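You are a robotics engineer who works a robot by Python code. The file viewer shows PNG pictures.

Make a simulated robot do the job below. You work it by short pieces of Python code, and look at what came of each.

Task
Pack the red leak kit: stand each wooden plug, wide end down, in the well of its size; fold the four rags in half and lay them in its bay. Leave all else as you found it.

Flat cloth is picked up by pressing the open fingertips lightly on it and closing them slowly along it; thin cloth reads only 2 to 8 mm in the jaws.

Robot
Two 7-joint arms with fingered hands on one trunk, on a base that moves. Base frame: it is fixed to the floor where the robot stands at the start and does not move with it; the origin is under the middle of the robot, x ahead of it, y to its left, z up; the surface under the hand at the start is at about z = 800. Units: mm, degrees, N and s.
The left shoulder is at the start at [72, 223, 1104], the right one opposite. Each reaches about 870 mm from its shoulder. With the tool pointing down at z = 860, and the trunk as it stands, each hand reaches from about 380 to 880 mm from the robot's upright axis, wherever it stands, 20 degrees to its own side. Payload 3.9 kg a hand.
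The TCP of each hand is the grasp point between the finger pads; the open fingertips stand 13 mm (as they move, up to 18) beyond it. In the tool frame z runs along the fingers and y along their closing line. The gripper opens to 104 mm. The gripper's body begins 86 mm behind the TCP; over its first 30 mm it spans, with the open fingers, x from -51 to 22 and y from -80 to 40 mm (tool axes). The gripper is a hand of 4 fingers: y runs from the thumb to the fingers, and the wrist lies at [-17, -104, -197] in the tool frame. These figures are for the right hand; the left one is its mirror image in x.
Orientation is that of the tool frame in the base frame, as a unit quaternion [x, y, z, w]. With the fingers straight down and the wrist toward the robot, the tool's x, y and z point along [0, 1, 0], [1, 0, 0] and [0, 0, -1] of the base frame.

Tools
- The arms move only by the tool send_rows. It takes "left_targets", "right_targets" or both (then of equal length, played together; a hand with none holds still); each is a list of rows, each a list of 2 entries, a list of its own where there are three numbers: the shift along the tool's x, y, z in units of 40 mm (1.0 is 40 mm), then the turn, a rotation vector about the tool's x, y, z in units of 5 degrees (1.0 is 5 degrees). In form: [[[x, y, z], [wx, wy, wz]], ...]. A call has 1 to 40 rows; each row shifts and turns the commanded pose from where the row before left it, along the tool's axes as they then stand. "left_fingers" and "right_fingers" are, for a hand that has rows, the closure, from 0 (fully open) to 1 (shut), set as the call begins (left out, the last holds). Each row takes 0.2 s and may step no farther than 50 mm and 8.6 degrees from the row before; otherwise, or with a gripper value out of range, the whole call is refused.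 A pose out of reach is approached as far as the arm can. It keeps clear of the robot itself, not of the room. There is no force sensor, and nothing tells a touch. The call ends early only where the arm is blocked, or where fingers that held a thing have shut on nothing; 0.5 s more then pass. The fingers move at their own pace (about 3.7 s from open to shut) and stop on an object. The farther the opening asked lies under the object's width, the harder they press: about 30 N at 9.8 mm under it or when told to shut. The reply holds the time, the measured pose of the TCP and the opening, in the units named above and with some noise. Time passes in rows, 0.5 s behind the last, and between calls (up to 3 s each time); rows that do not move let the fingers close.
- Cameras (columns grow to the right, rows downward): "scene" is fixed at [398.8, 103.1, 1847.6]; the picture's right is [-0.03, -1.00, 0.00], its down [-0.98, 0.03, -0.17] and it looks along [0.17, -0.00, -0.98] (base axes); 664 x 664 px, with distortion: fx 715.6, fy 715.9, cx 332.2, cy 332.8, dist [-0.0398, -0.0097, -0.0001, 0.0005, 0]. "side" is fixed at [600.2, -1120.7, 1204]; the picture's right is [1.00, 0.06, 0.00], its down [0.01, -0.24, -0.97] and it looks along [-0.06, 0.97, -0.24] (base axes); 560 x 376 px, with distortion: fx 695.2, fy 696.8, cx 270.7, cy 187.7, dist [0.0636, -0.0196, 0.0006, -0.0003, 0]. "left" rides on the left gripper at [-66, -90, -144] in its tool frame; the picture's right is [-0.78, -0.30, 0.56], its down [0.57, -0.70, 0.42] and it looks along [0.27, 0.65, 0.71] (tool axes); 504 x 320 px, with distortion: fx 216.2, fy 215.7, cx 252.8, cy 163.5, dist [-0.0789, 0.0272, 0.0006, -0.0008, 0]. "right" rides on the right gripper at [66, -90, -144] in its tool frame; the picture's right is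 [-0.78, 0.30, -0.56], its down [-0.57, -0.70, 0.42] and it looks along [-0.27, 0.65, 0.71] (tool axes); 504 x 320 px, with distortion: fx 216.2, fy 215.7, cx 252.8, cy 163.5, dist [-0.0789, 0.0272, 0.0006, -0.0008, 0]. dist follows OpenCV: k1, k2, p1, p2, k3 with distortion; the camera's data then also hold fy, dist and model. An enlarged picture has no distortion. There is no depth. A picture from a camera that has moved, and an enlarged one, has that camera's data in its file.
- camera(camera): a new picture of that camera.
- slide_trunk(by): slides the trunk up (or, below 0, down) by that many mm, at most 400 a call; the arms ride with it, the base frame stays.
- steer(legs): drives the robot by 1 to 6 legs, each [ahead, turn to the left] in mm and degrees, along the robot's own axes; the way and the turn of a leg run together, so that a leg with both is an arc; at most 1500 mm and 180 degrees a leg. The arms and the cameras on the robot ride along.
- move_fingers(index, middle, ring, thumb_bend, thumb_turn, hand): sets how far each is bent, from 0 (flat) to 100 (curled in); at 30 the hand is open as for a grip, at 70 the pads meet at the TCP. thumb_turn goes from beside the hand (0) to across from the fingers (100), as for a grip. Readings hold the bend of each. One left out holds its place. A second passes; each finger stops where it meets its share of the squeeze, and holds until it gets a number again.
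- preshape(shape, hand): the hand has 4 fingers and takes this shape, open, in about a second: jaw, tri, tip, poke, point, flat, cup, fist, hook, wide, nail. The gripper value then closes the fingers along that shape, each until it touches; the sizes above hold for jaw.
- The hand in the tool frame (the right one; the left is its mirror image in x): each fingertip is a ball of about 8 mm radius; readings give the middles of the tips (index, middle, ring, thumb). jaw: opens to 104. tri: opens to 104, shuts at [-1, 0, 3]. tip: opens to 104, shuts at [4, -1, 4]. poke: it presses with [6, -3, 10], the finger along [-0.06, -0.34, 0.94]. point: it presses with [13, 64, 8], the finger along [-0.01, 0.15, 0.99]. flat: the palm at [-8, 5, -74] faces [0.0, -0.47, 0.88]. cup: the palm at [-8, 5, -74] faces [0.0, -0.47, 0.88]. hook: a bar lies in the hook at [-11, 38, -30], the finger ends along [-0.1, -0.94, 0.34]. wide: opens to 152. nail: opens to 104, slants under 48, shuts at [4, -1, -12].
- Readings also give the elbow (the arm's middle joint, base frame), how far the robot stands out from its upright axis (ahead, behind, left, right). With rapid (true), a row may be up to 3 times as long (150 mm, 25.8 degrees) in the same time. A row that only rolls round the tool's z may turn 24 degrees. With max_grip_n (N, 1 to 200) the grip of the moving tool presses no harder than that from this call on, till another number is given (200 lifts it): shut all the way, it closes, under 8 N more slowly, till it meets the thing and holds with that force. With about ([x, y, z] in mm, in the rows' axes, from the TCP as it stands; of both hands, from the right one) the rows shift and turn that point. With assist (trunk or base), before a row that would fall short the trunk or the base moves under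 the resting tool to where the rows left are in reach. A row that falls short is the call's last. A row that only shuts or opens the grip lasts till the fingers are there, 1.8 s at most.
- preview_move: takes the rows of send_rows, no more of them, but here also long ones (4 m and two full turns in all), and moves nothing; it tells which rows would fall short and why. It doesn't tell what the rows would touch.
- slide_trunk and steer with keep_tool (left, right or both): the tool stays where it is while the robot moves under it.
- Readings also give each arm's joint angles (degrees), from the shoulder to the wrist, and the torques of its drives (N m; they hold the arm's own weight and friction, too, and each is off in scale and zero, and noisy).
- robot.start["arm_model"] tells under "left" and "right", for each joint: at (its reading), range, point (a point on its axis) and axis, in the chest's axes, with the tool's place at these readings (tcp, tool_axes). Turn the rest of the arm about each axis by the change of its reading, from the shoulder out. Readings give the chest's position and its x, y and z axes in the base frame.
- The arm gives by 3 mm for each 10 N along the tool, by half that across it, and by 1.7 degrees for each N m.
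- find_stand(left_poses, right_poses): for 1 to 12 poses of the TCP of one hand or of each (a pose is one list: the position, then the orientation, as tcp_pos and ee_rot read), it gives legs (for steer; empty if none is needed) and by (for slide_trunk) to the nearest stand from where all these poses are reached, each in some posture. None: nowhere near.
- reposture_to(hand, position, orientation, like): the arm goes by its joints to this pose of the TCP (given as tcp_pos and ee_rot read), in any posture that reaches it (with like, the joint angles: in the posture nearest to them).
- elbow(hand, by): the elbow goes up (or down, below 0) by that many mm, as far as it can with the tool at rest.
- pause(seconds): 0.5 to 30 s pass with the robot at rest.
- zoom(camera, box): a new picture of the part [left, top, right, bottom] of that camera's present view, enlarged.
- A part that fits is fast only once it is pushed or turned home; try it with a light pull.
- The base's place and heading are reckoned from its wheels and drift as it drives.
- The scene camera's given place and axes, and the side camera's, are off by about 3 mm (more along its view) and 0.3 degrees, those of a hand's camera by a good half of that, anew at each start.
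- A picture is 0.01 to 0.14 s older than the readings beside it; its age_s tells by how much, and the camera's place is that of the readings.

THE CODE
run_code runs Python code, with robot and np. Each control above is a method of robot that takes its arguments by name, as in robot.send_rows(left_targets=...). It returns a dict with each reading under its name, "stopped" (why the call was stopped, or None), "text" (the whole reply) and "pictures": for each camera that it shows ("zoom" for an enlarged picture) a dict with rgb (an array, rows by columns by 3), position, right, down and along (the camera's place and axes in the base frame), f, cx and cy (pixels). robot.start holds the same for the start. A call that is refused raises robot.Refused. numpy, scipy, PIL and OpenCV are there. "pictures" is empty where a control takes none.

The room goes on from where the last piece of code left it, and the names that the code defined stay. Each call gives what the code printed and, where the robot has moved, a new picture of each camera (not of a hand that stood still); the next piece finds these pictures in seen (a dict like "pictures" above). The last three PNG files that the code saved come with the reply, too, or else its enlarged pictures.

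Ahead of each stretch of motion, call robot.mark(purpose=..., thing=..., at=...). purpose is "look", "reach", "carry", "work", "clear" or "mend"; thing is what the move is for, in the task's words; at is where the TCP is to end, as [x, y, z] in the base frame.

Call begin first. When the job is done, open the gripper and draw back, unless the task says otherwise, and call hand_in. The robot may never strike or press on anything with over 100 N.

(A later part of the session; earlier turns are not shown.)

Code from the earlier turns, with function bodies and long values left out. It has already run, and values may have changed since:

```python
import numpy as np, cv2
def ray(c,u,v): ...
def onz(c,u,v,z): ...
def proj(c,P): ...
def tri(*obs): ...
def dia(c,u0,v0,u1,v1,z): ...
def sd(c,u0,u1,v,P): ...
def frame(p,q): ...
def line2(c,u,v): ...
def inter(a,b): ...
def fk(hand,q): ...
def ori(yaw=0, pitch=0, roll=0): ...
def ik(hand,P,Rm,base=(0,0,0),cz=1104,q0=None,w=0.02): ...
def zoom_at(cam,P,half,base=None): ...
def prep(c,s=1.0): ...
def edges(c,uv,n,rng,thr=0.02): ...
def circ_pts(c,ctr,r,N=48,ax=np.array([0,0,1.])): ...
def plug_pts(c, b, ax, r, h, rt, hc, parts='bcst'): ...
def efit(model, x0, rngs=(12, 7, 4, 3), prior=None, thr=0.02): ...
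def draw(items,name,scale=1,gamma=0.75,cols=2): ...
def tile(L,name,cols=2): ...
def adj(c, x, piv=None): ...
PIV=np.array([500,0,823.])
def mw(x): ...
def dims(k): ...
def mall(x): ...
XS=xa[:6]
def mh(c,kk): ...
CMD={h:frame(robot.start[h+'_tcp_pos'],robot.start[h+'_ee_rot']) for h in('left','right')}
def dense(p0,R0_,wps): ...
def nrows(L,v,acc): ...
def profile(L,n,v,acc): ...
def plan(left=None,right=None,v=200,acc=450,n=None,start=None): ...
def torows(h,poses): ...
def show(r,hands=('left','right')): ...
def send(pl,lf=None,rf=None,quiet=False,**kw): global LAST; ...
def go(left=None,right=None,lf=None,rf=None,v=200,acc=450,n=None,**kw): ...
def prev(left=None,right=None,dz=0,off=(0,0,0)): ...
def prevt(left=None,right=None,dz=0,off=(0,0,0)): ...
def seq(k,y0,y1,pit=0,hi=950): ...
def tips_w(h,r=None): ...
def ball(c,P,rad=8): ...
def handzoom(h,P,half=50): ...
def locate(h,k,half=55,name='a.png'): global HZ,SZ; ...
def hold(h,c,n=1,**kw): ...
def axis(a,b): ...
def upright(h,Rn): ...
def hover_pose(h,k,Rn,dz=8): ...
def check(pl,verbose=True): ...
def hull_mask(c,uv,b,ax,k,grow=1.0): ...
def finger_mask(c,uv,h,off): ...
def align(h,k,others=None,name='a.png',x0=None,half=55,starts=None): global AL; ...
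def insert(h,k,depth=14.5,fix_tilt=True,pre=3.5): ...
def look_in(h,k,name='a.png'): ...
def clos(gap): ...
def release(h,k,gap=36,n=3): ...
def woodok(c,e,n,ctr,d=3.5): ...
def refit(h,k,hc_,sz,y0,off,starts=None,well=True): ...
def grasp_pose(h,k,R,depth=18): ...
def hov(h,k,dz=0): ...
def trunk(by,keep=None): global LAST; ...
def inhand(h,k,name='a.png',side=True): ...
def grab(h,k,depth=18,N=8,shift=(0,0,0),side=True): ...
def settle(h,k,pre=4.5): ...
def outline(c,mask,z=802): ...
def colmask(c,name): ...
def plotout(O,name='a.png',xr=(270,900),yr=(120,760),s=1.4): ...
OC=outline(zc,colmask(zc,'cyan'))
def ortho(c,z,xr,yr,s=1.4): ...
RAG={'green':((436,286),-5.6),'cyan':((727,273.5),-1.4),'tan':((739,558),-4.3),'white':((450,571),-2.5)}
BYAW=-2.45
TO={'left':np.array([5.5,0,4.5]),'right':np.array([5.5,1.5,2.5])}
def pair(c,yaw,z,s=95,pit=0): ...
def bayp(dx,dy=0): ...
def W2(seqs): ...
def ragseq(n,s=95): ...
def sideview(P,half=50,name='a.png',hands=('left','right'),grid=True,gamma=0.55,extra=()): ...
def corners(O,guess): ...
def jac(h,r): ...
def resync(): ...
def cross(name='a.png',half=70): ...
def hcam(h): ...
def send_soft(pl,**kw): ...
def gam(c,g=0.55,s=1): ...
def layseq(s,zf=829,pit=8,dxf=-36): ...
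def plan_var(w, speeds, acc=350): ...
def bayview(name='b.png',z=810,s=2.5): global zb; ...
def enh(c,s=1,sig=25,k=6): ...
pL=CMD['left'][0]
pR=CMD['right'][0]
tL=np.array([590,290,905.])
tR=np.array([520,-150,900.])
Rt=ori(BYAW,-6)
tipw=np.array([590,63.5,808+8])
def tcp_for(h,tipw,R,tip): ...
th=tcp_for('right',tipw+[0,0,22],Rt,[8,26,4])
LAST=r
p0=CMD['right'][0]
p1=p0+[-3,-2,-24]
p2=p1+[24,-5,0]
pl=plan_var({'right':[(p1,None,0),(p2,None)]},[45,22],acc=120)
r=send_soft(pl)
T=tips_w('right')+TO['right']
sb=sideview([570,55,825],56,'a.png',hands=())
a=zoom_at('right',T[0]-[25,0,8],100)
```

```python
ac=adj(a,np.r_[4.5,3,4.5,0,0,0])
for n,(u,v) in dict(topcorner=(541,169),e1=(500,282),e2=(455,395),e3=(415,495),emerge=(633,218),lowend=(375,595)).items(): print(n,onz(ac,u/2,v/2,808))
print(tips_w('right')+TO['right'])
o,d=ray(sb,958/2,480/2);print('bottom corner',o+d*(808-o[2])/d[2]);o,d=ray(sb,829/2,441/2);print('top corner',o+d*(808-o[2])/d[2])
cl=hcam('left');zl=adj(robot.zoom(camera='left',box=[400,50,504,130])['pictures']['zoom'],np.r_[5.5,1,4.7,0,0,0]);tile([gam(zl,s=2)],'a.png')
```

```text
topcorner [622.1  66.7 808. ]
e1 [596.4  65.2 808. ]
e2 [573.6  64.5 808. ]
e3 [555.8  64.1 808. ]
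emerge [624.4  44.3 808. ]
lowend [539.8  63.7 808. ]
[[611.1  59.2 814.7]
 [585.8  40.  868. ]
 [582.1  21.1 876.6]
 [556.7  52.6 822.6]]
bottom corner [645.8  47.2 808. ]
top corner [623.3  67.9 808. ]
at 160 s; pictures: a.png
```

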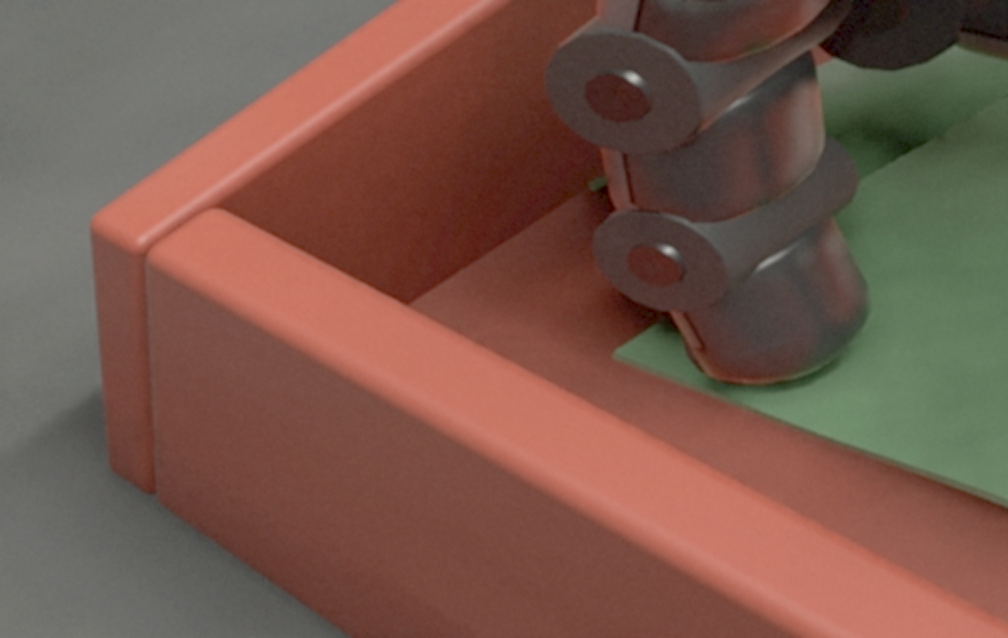

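```python
p0,R0c=CMD['right'];iw=p0+R0c@np.array(LAST['right_fingertips'][0])
R1=ori(-11,0.3);p1=iw+[0,0.5,0.3]-R1@np.array([7.5,19.5,4.4])
robot.mark(purpose='mend',thing='green rag',at=p1.round().tolist())
r=send_soft(plan(right=[(p1,R1)],v=60,acc=150,n=4),rf=clos(23));print(r['right_fingertips'],tips_w('right')+TO['right'])
a=zoom_at('right',np.array(r['right_tcp_pos'])+[0,0,-10],70);zl=robot.zoom(camera='left',box=[400,50,504,130])['pictures']['zoom']
r=send_soft({'right':[CMD['right']]*6},rf=1.0,max_grip_n=12);print(r['right_fingertips'])
a2=zoom_at('right',np.array(r['right_tcp_pos'])+[0,0,-10],70);zl2=robot.zoom(camera='left',box=[400,50,504,130])['pictures']['zoom']
tile([gam(i,s=1.3) for i in(a,zl,a2,zl2)],'b.png')
sb=sideview([590,55,825],50,'a.png',hands=())
```

```text
right tcp [585.8  54.3 818.1] err [-0.3  1.2  2.9] rot [ 0.1  0.  -0.1] gap 22.9 q [84, 22, -96, 72, -128, 64, -84] elb [379, -221, 1188]
t 161.4 chest [-1.1, -0.5, 1203.6] stopped None
[[9.1, 19.7, 4.9], [-10.9, -3.2, -45.8], [-29.9, -6.9, -54.2], [0.3, -21.2, 2.5]] [[611.4  60.9 815.8]
 [584.9  45.7 866.4]
 [577.5  27.7 874.7]
 [569.6  60.2 818. ]]
right tcp [585.4  56.2 818.1] err [-0.7  3.1  2.9] rot [ 0.2 -0.  -0.1] gap 0.0 q [84, 21, -96, 72, -128, 64, -84] elb [379, -220, 1188]
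t 164.6 chest [-0.9, 0.1, 1203.3] stopped None
[[7.3, 0.9, 3.5], [-11.0, -1.3, -58.2], [-30.5, -5.5, -65.2], [-2.4, -9.8, 2.5]]
at 165 s; pictures: scene, right, side, b.png, a.png
```

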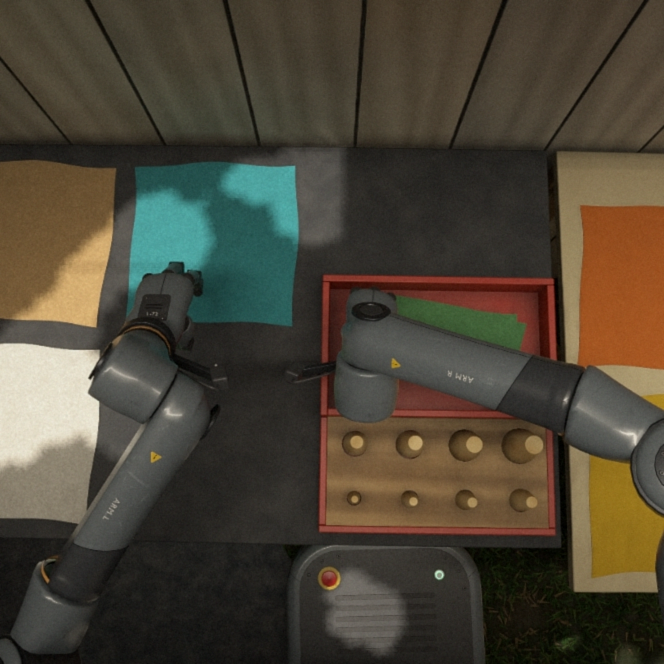

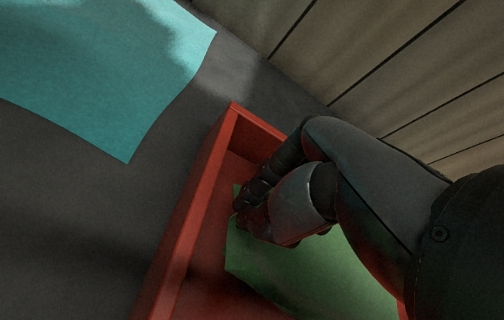

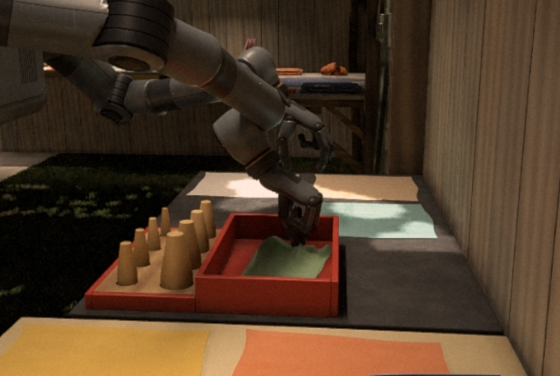

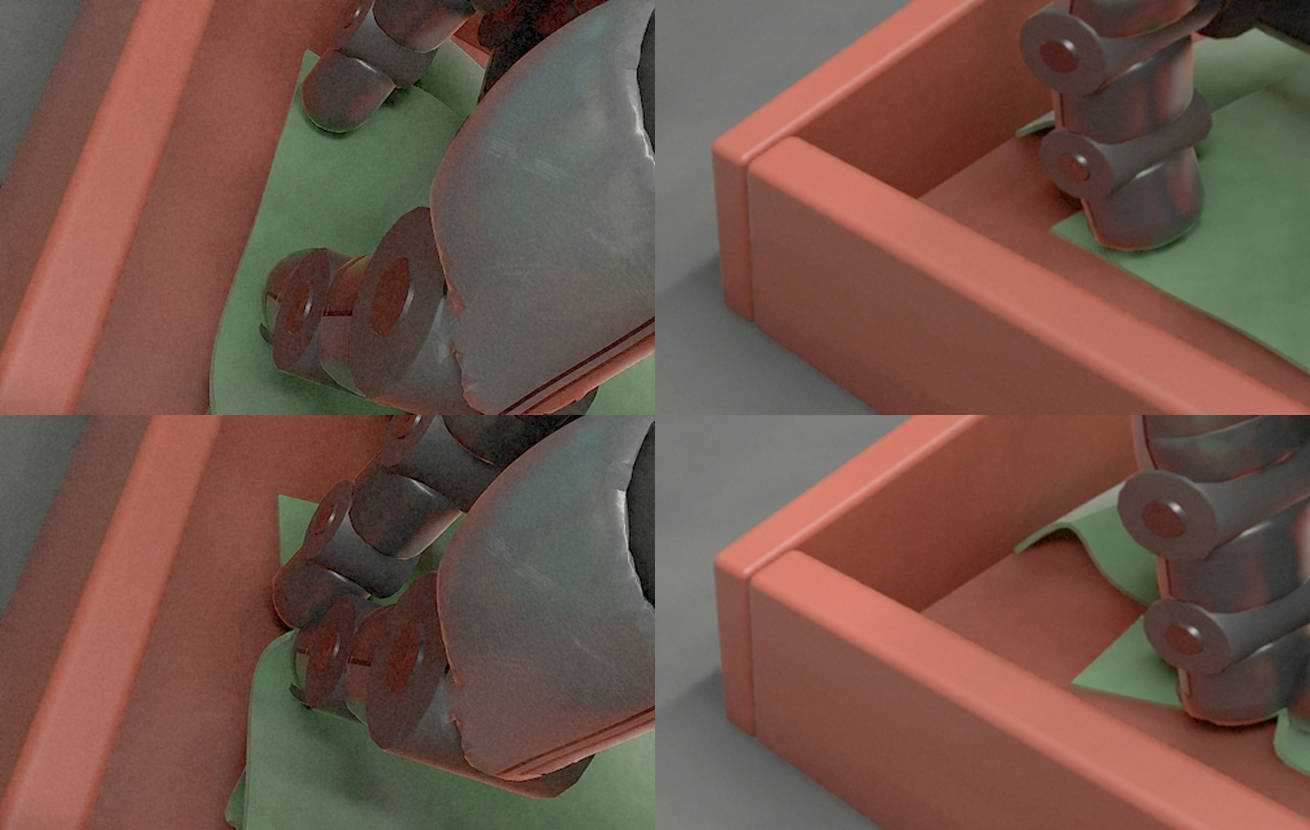

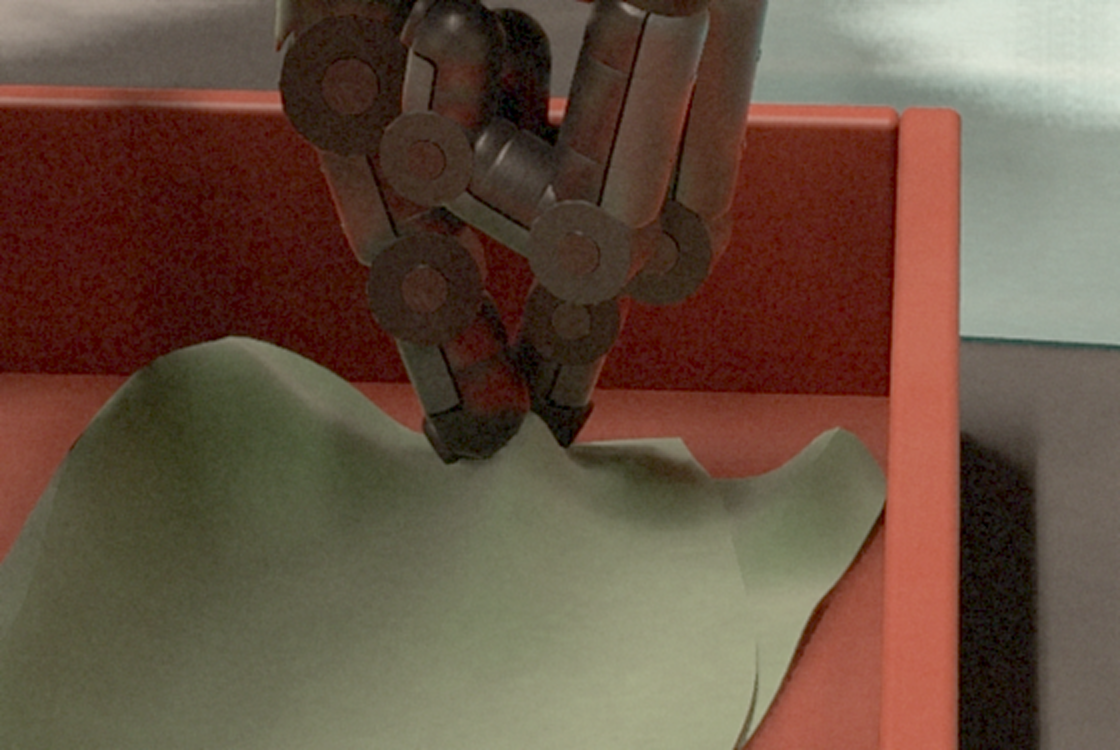

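```python
p1=CMD['right'][0]+[4,-1,24]
robot.mark(purpose='mend',thing='green rag',at=p1.round().tolist())
r=send_soft(plan(right=[(p1,None)],v=35,acc=100));print(r['right_fingertips'])
a2=zoom_at('right',np.array(r['right_tcp_pos'])+[0,0,-20],90);zl2=robot.zoom(camera='left',box=[400,50,504,130])['pictures']['zoom']
tile([gam(i,s=1.3) for i in(a2,zl2)],'b.png')
sb=sideview([580,55,825],54,'a.png',hands=())
```

```text
right tcp [589.9  53.4 837.3] err [-0.2  1.3 -1.9] rot [ 0.  -0.  -0.1] gap 0.0 q [86, 23, -95, 74, -126, 65, -85] elb [380, -225, 1200]
t 166.3 chest [0.3, -0.0, 1203.4] stopped None
[[7.2, -0.7, 2.7], [-11.3, -2.6, -47.5], [-29.8, -6.9, -56.0], [-4.8, -7.5, 2.3]]
at 168 s; pictures: scene, right, side, b.png, a.png
```

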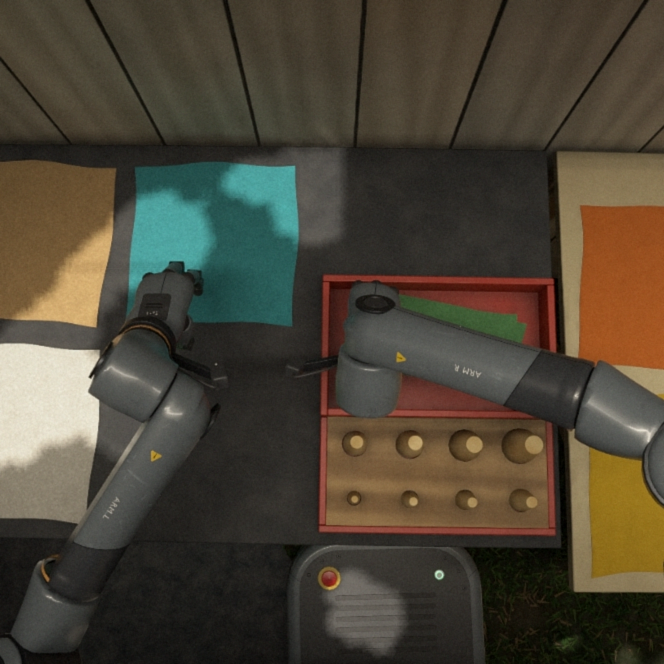

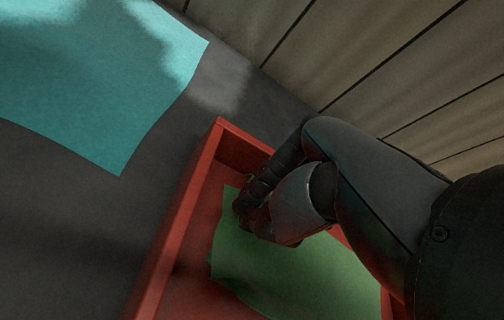

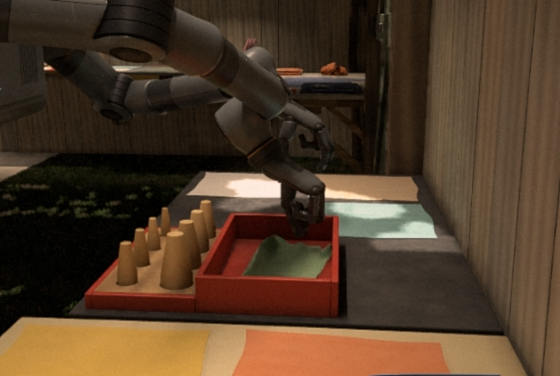

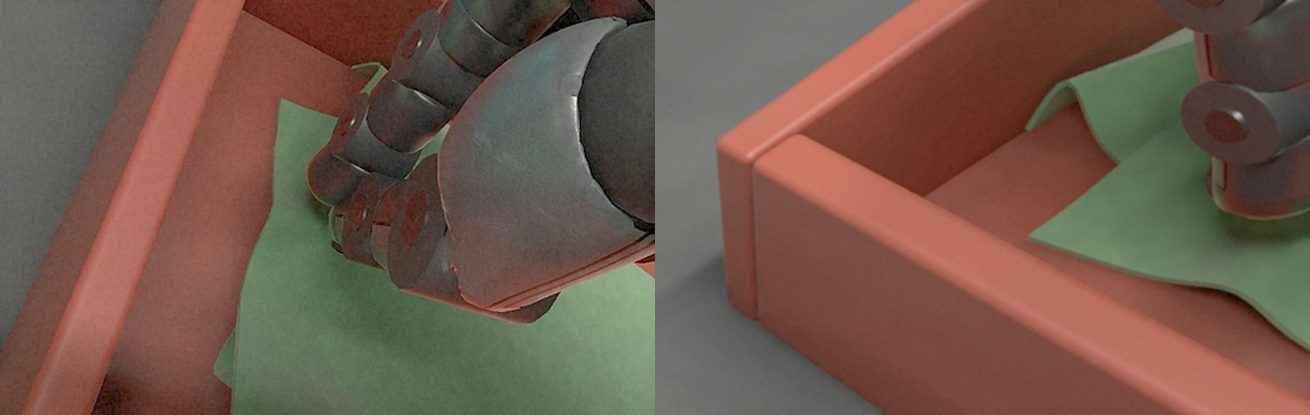

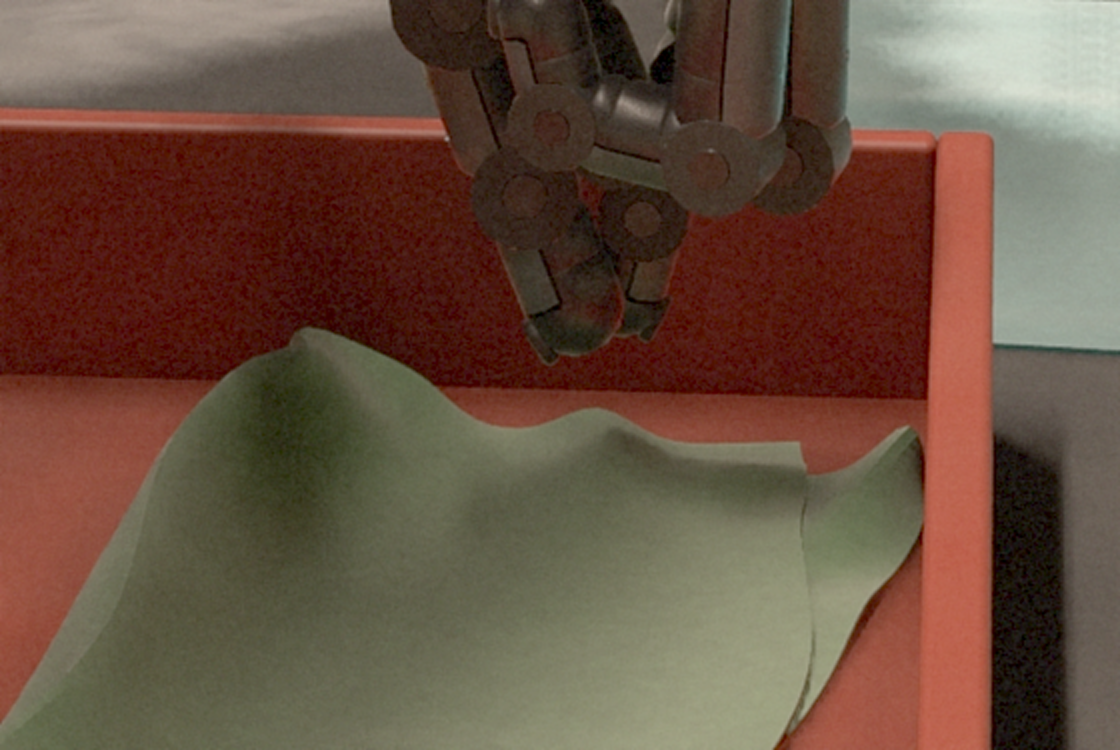

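```python
def pair(c,yaw,z,s=95,pit=0,ly=0):
    e=np.array([-np.sin(np.radians(yaw)),np.cos(np.radians(yaw))])
    return {h:(np.r_[np.array(c,float)+sg*s*e,z]-TO[h],ori(yaw+(ly if h=='left' else 0),pit)) for h,sg in(('left',1),('right',-1))}
def layseq(s,zf=829,pit=20,ly=-20,dxf=-36,over=140):
    o=lambda f:dict(s=s,pit=max(pit*f,2),ly=ly*f)
    return [(bayp(over-8,160),BYAW,988,70,o(0.8)),(bayp(over,0),BYAW,978,35,o(1)),(bayp(over-5),BYAW,925,25,o(1)),(bayp(92),BYAW,895,25,o(0.8)),(bayp(45),BYAW,875,25,o(0.5)),(bayp(0),BYAW,zf+13,20,o(0.25)),(bayp(dxf),BYAW,zf,0,o(0))]
def fullseq(n,**kw):
    c,y=RAG[n];o=dict(s=95)
    return [(c,y,870,0,o),(c,y,811,0,o),(c,y,975,0,o)]+layseq(95,**kw)+[(bayp(-36),BYAW,900,0,o)]
for off in((35,320,0),(50,320,0),(50,300,0)):
  for dz in(-50,-95):
    for n in('tan','cyan','white'):
        w=W2(fullseq(n));print(off,dz,n,prevt(left=w['left'],right=w['right'],dz=dz,off=off)[:200])
```

```text
(35, 320, 0) -50 tan right hand would fall short: row 6, 11 (row 6: joint 7 at its end (1 is at the shoulder); short by 54.0 mm and 1.0 degrees; another posture of the arm
(35, 320, 0) -50 cyan right hand would fall short: row 5, 7, 11 (row 5: joint 7 at its end (1 is at the shoulder); short by 18.0 mm and 0.0 degrees; another posture of the 
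(35, 320, 0) -50 white left hand would fall short: row 3 (row 3: joint 4, 6 at its end (1 is at the shoulder); short by 11.0 mm and 0.0 degrees; the last pose is in reach wi | right hand would fall short: row 6, 11 (row 6: 
(35, 320, 0) -95 tan right hand would fall short: row 5, 6, 7, 8, 9, 10, 11 (row 5: joint 7 at its end (1 is at the shoulder); short by 11.0 mm and 1.0 degrees; another po
(35, 320, 0) -95 cyan right hand would fall short: row 5, 6, 7, 8, 9, 10, 11 (row 5: joint 7 at its end (1 is at the shoulder); short by 19.0 mm and 0.0 degrees; another po
(35, 320, 0) -95 white left hand would fall short: row 3, 4 (row 3: joint 4, 6 at its end (1 is at the shoulder); short by 57.0 mm and 0.0 degrees; the last pose is in reach | right hand would fall short: row 5, 6, 7, 8, 9,
(50, 320, 0) -50 tan right hand would fall short: row 6, 11 (row 6: joint 7 at its end (1 is at the shoulder); short by 45.0 mm and 1.0 degrees; another posture of the arm
(50, 320, 0) -50 cyan right hand would fall short: row 6, 11 (row 6: joint 7 at its end (1 is at the shoulder); short by 27.0 mm and 1.0 degrees; another posture of the arm
(50, 320, 0) -50 white left hand would fall short: row 3, 4, 5, 6, 7, 8, 9, 10, 11 (row 3: joint 2, 4 at its end (1 is at the shoulder); short by 22.0 mm and 0.0 degrees; th | right hand would fall short: row 6, 11 (row 6: 
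(50, 320, 0) -95 tan right hand would fall short: row 5, 6, 7, 8, 9, 10, 11 (row 5: joint 7 at its end (1 is at the shoulder); short by 19.0 mm and 0.0 degrees; another po
(50, 320, 0) -95 cyan right hand would fall short: row 5, 6, 7, 8, 9, 10, 11 (row 5: joint 7 at its end (1 is at the shoulder); short by 19.0 mm and 0.0 degrees; another po
(50, 320, 0) -95 white left hand would fall short: row 3, 4, 5, 6, 7, 8, 9, 10, 11 (row 3: joint 2, 4 at its end (1 is at the shoulder); short by 67.0 mm and 0.0 degrees; th | right hand would fall short: row 5, 6, 7, 8, 9,
(50, 300, 0) -50 tan every row is in reach
(50, 300, 0) -50 cyan every row is in reach
(50, 300, 0) -50 white left hand would fall short: row 4, 5, 6, 7, 8, 9, 10, 11 (row 4: joint 2, 7 at its end (1 is at the shoulder); short by 456.0 mm and 19.0 degrees; the
(50, 300, 0) -95 tan right hand would fall short: row 11 (row 11: joint 7 at its end (1 is at the shoulder); short by 13.0 mm and 1.0 degrees; another posture of the arm r
(50, 300, 0) -95 cyan right hand would fall short: row 11 (row 11: joint 7 at its end (1 is at the shoulder); short by 13.0 mm and 1.0 degrees; another posture of the arm r
(50, 300, 0) -95 white left hand would fall short: row 3, 4, 5, 6, 7, 8, 9, 10, 11 (row 3: joint 2, 4 at its end (1 is at the shoulder); short by 63.0 mm and 0.0 degrees; th | right hand would fall short: row 11 (row 11: jo
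at 168 s; pictures: scene, side
```

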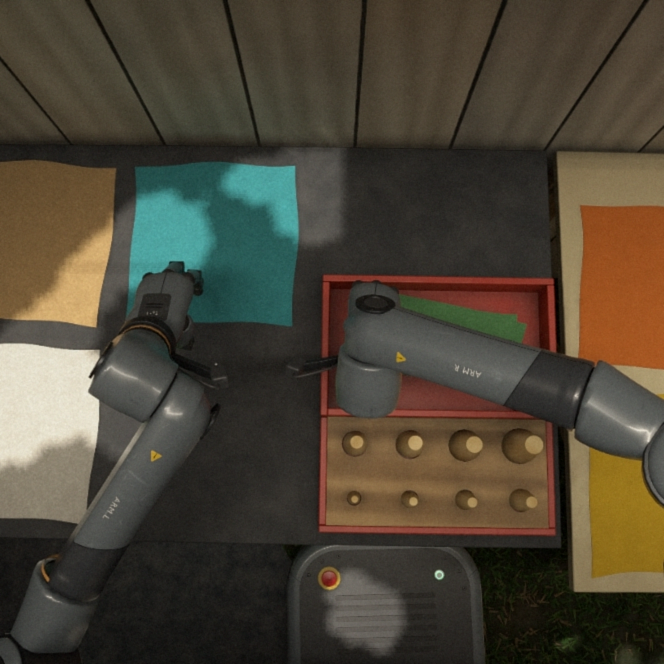

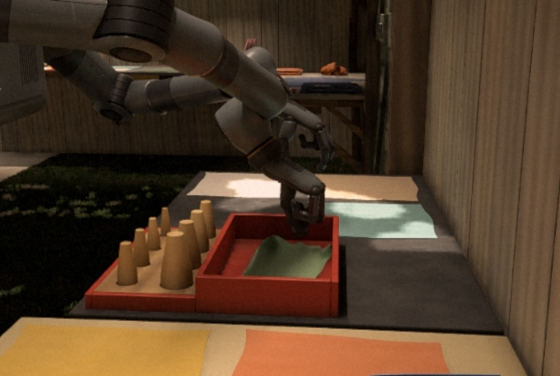

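```python
def pair(c,yaw,z,s=95,pit=0,ly=0,ry=0):
    e=np.array([-np.sin(np.radians(yaw)),np.cos(np.radians(yaw))])
    return {h:(np.r_[np.array(c,float)+sg*s*e,z]-TO[h],ori(yaw+(ly if h=='left' else ry),pit)) for h,sg in(('left',1),('right',-1))}
def layseq(s,zf=829,pit=18,ly=-18,ry=-12,dxf=-36,over=145,fy=0.4):
    o=lambda f:dict(s=s,pit=max(pit*f,2),ly=ly*max(f,fy),ry=ry*max(f,fy))
    return [(bayp(over-8,160),BYAW,988,70,o(0.8)),(bayp(over,0),BYAW,978,35,o(1)),(bayp(over-5),BYAW,925,25,o(1)),(bayp(92),BYAW,895,25,o(0.8)),(bayp(45),BYAW,875,25,o(0.5)),(bayp(0),BYAW,zf+13,20,o(0.25)),(bayp(dxf),BYAW,zf,0,o(0))]
def fullseq(n,**kw):
    c,y=RAG[n];o=dict(s=95);c2=np.array([max(min(c[0],690),560),c[1]-40])
    return [(c,y,870,0,o),(c,y,811,0,o),(c,y,900,0,o),(c2,y,975,0,o)]+layseq(95,**kw)+[(bayp(-30),BYAW,900,0,dict(s=95,ly=-10,ry=-8))]
for off in((30,300,0),(45,300,0),(45,285,0)):
  for dz in(-30,-60):
    for n in('tan','cyan','white'):
        w=W2(fullseq(n));print(off,dz,n,prevt(left=w['left'],right=w['right'],dz=dz,off=off)[:130])
```

```text
(30, 300, 0) -30 tan right hand would fall short: row 1, 2, 3 (row 1: the arm is stretched; short by 7.0 mm and 0.0 degrees; another posture of the arm
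(30, 300, 0) -30 cyan every row is in reach
(30, 300, 0) -30 white every row is in reach
(30, 300, 0) -60 tan right hand would fall short: row 2 (row 2: joint 5 at its end (1 is at the shoulder); short by 38.0 mm and 0.0 degrees; another po
(30, 300, 0) -60 cyan every row is in reach
(30, 300, 0) -60 white every row is in reach
(45, 300, 0) -30 tan right hand would fall short: row 2 (row 2: the arm is stretched; short by 21.0 mm and 0.0 degrees; another posture of the arm reac
(45, 300, 0) -30 cyan every row is in reach
(45, 300, 0) -30 white every row is in reach
(45, 300, 0) -60 tan every row is in reach
(45, 300, 0) -60 cyan every row is in reach
(45, 300, 0) -60 white every row is in reach
(45, 285, 0) -30 tan right hand would fall short: row 1, 2, 3 (row 1: the arm would meet the robot's body; short by 4.0 mm and 0.0 degrees; another pos
(45, 285, 0) -30 cyan every row is in reach
(45, 285, 0) -30 white every row is in reach
(45, 285, 0) -60 tan right hand would fall short: row 2 (row 2: the arm would meet the robot's body; short by 45.0 mm and 0.0 degrees; another posture 
(45, 285, 0) -60 cyan every row is in reach
(45, 285, 0) -60 white every row is in reach
at 168 s; pictures: scene, side
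```

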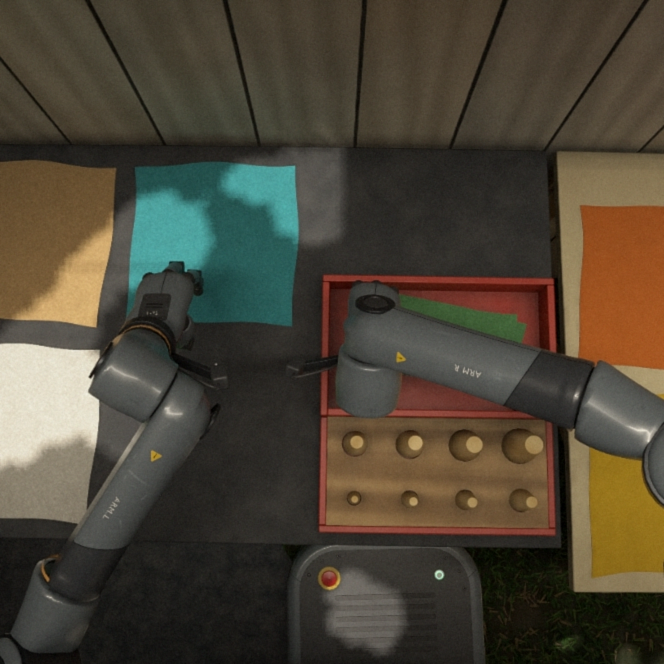

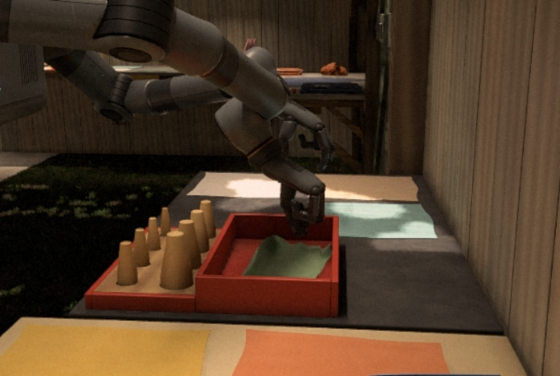

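```python
ok=True
for off in((55,312,0),(50,322,0),(62,305,0)):
    for n in('tan','cyan','white'):
        w=W2(fullseq(n));t=prevt(left=w['left'],right=w['right'],dz=-60,off=off)[:130];print(off,n,t)
tR=np.array([600,85,935.]);tL=np.array([610,295,935.])
robot.mark(purpose='clear',thing='green rag',at=tR.round().tolist())
pR=CMD['right'][0]
r=go(right=[(pR+[0,0,60],None,30),(tR,ori(-2.4))],left=[(tL,ori(-2.4))],v=150,rf=clos(50),n=6)
r=robot.preshape(shape='tri',hand='right');LAST=r;print(r['right_fingertips'],r['stands out'])
```

```text
(55, 312, 0) tan every row is in reach
(55, 312, 0) cyan every row is in reach
(55, 312, 0) white every row is in reach
(50, 322, 0) tan every row is in reach
(50, 322, 0) cyan every row is in reach
(50, 322, 0) white every row is in reach
(62, 305, 0) tan every row is in reach
(62, 305, 0) cyan every row is in reach
(62, 305, 0) white left hand would fall short: row 5, 6, 7, 8, 9, 10, 11, 12 (row 5: joint 1, 2 at its end (1 is at the shoulder); short by 210.0 mm 
left tcp [611.2 296.1 933.7] err [ 1.2  1.1 -1.3] rot [-0.2  0.   0.1] gap 51.1 q [21, 52, -20, 109, 38, -72, 33] elb [189, 437, 1043]
right tcp [599.8  85.9 933.8] err [-0.2  0.9 -1.2] rot [-0.1 -0.2  0.1] gap 52.6 q [93, 27, -90, 76, -118, 66, -99] elb [380, -229, 1246]
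t 169.7 chest [0.3, -0.1, 1203.4] stopped None
[[11.9, 59.4, 2.6], [-11.0, 53.6, 4.2], [-29.6, -6.7, -54.0], [-0.1, -60.2, 0.7]] [680.0, 240.0, 520.0, 300.0]
at 171 s; pictures: scene, right, left, side
```

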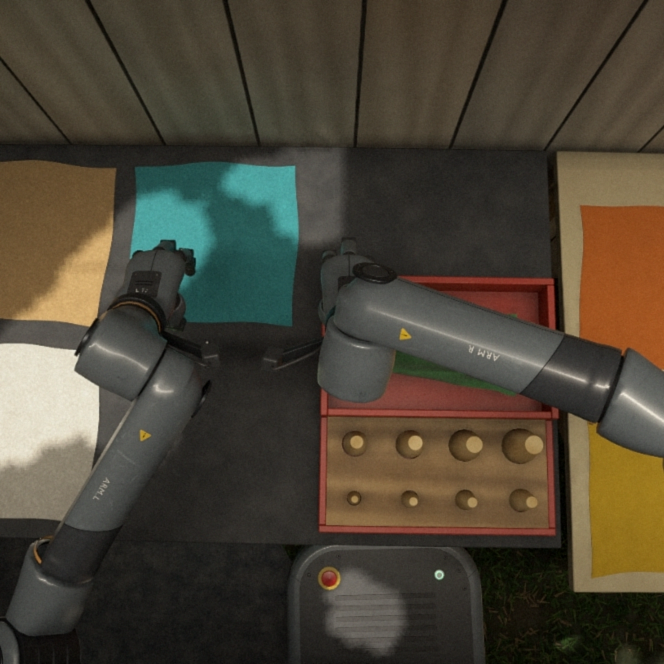

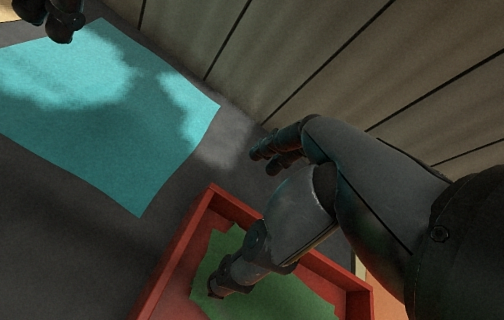

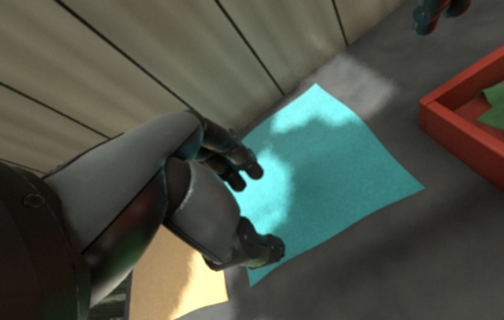

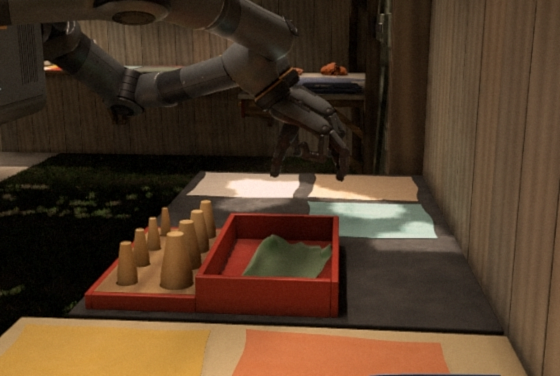

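```python
robot.mark(purpose='reach',thing='tan rag',at=[727,462,850])
r=robot.steer(legs=[[0,80]]);LAST=r;print(r['text'])
```

```text
t: 174.8
left_tcp_pos: [-180.0, 654.5, 933.7]
left_ee_rot: [0.11, 0.994, 0.0, 0.002]
left_finger_gap: 51.1
left_shape: tri
left_bend: [50.0, 50.0, 95.0, 50.0, 100.0]
left_fingertips: [[-10.0, 32.7, 4.1], [11.2, 34.1, 4.3], [30.2, -6.8, -54.7], [0.6, -35.0, 3.0]]
left_joint angles: [20.7, 52.0, -20.2, 109.4, 38.3, -72.5, 33.3]
left_joint torques: [9.41, 9.2, 7.49, 5.8, -0.83, 0.4, 0.06]
left_elbow: [-394.9, 264.9, 1043.1]
right_tcp_pos: [23.4, 606.1, 933.1]
right_ee_rot: [0.11, 0.994, 0.002, 0.0]
right_finger_gap: 101.0
right_shape: tri
right_bend: [31.0, 30.0, 95.0, 30.0, 98.0]
right_fingertips: [[11.9, 59.4, 2.6], [-11.1, 60.0, 4.0], [-29.6, -6.7, -54.0], [-0.1, -60.2, 0.7]]
right_joint angles: [93.3, 26.4, -89.8, 75.9, -118.2, 65.6, -98.6]
right_joint torques: [18.37, 6.54, 6.39, -1.55, -0.09, -0.52, 0.2]
right_elbow: [293.0, 333.0, 1245.0]
trunk travel left (down, up): [-656.0, 284.0]
robot x, y, heading: [-0.5, 0.8, 79.5]
stands out: [680.0, 240.0, 520.0, 300.0]
chest position: [0.6, 0.4, 1203.4]
chest axes: [[0.1798, 0.9837, -0.0002], [-0.9837, 0.1798, 0.0001], [0.0001, 0.0002, 1.0]]
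at 175 s; pictures: scene, right, left, side
```

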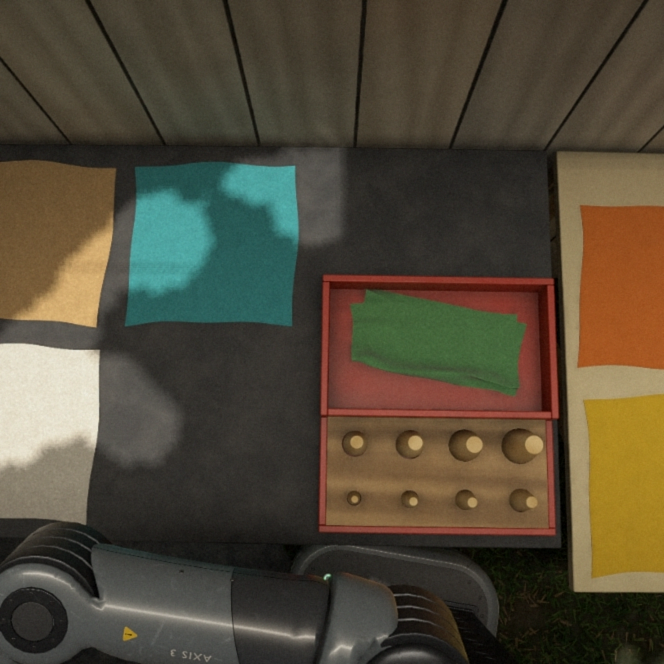

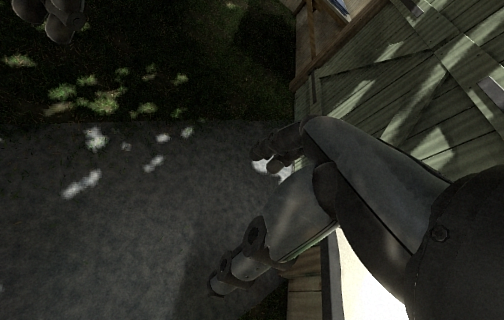

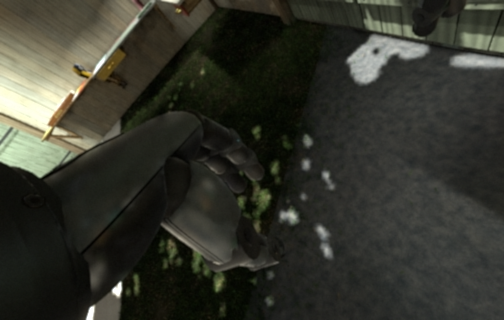

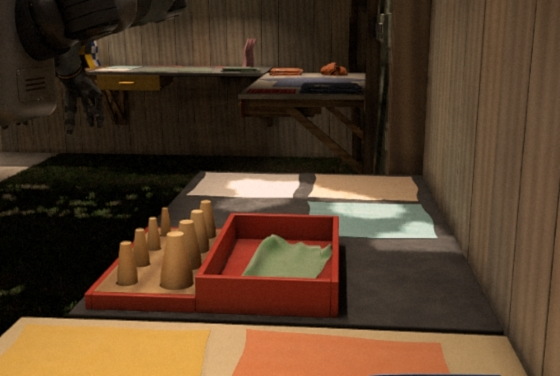

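```python
bayview('b.png')
zw=robot.zoom(camera='scene',box=[0,140,200,540])['pictures']['zoom']
sd_=adj(robot.zoom(camera='side',box=[170,160,440,215])['pictures']['zoom'],XS,PIV)
tile([ortho(zw,802,(270,900),(380,760)),ortho(sd_,802,(270,900),(380,760))],'a.png')
r=robot.steer(legs=[[321,0],[0,-79.8]]);LAST=r;resync();show(r);print(r['robot x, y, heading'],r['chest axes'])
```

```text
left tcp [673.6 596.7 933.4] err [0. 0. 0.] rot [0. 0. 0.] gap 51.1 q [21, 52, -20, 109, 38, -72, 33] elb [253, 742, 1043]
right tcp [660.1 388.6 933. ] err [0. 0. 0.] rot [0. 0. 0.] gap 101.0 q [93, 26, -90, 76, -118, 66, -99] elb [438, 76, 1245]
t 180.5 chest [59.5, 307.4, 1203.6] stopped None
[58.2, 310.3, -0.4] [[1.0, -0.0094, -0.0001], [0.0094, 1.0, -0.0005], [0.0001, 0.0004, 1.0]]
at 180 s; pictures: scene, right, left, side, b.png, a.png
```

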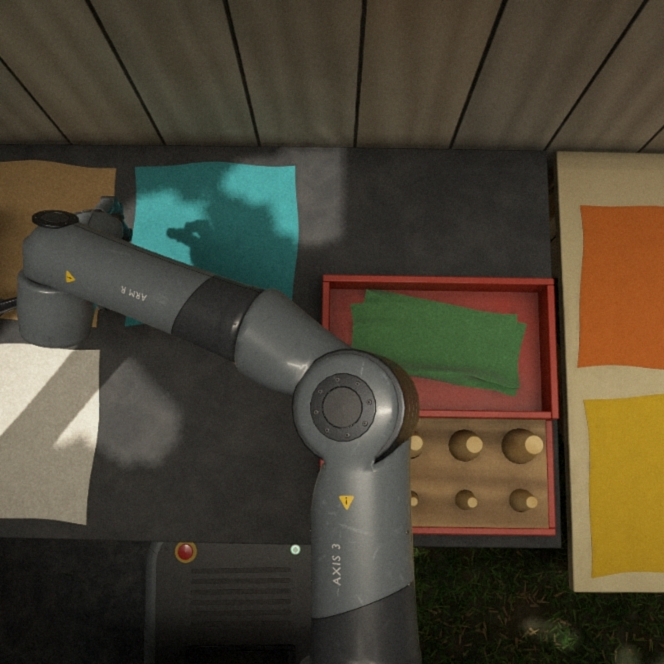

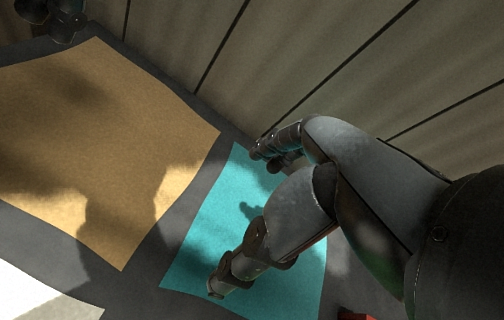

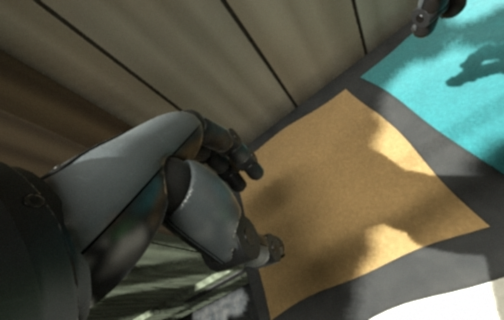

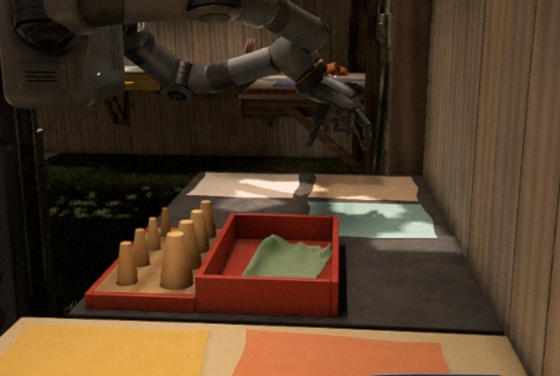

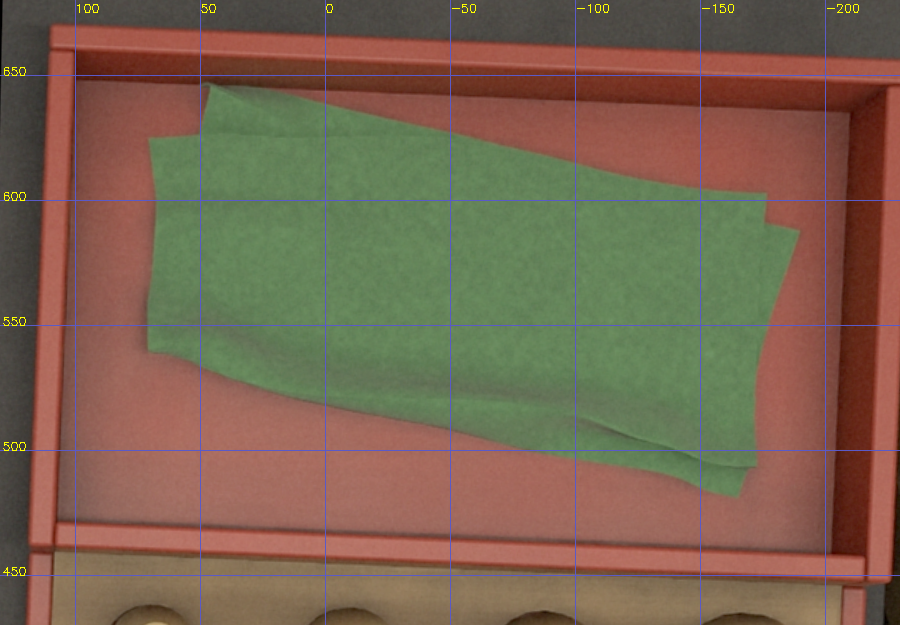

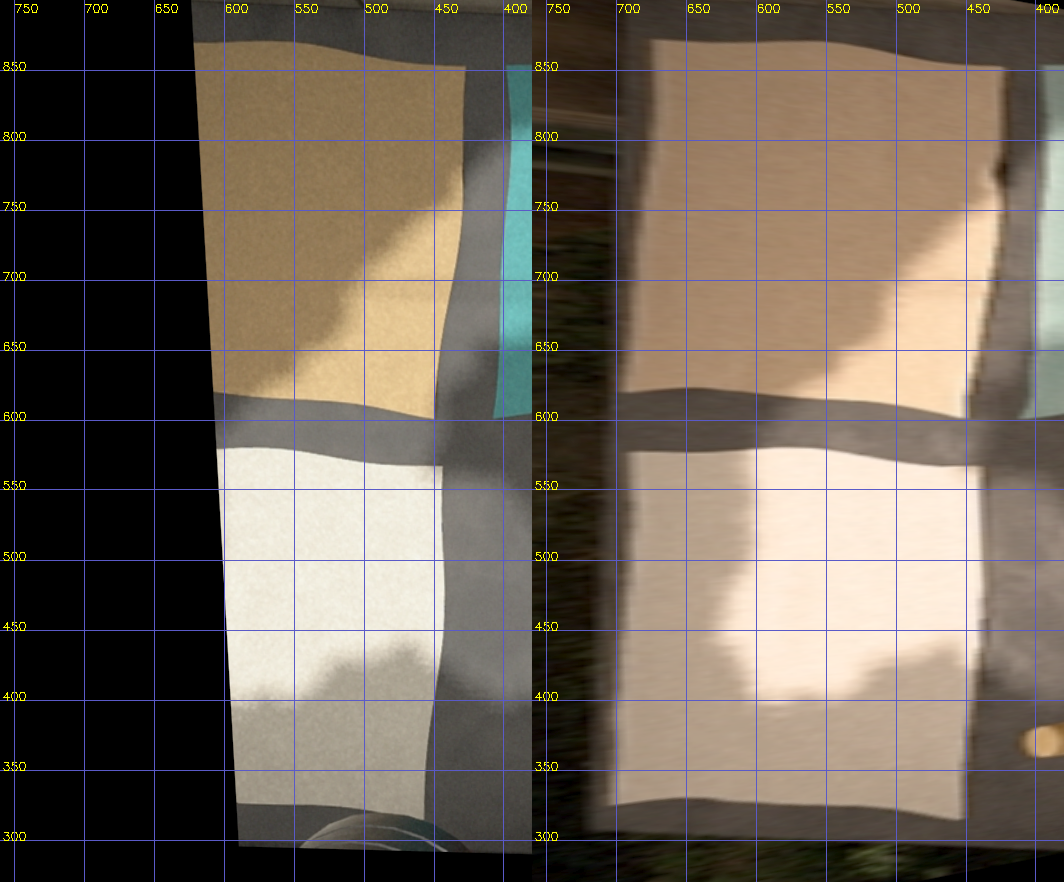

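```python
mt=colmask(zw,'tan')&(np.arange(664)[:,None]<330)
OT=outline(zw,mt);OT=OT[OT[:,1]<595]
mwh=colmask(zw,'white')&(np.arange(664)[:,None]>325);OW=outline(zw,mwh);OW=OW[(OW[:,1]<580)&(OW[:,0]>335)&(OW[:,1]>435)]
def opts(c,O,z=802):
    P=np.c_[O,np.full(len(O),z)];T=np.roll(P,-2,0)-np.roll(P,2,0);ok=np.linalg.norm(T,axis=1)<25
    P=P[ok];T=T[ok];uv=proj(c,P);t=proj(c,P+0.02*T)-uv;t/=np.linalg.norm(t,axis=1)[:,None]+1e-9
    return uv,np.stack([t[:,1],-t[:,0]],1)
def camfit(h,Os,x0,name=None,rngs=(14,8,4,3),box=None):
    box=box or ([220,30,504,320] if h=='left' else [0,20,330,320])
    c=robot.zoom(camera=h,box=box)['pictures']['zoom'];piv=np.array(LAST[h+'_tcp_pos'])
    m=lambda x:[(lambda cc:(cc,*opts(cc,O[::2])))(adj(c,x,piv)) for O in Os]
    x0=np.array(x0,float)
    x,q=efit(m,x0,rngs=rngs,prior=lambda y:np.r_[(y[:2]-x0[:2])/10,(y[2]-x0[2])*2,y[3:5]/0.15,y[5]/0.5],thr=0.06)
    print(h,np.round(x,2).tolist(),q);return x,m(x)
xl,i1=camfit('left',[OT,OC,OW],[5.5,0,4.7,0,0,0]);xr,i2=camfit('right',[OT,OC,OW],[4,3,5,0,0,0])
draw(i1+i2,'a.png',scale=1.5)
```

```text
left [7.48, 3.09, 2.06, -0.5, -0.59, 0.16] (0.23, 220, 228)
right [4.5, 6.42, 4.92, 0.01, -0.87, 0.15] (0.18, 316, 343)
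at 180 s; pictures: a.png
```

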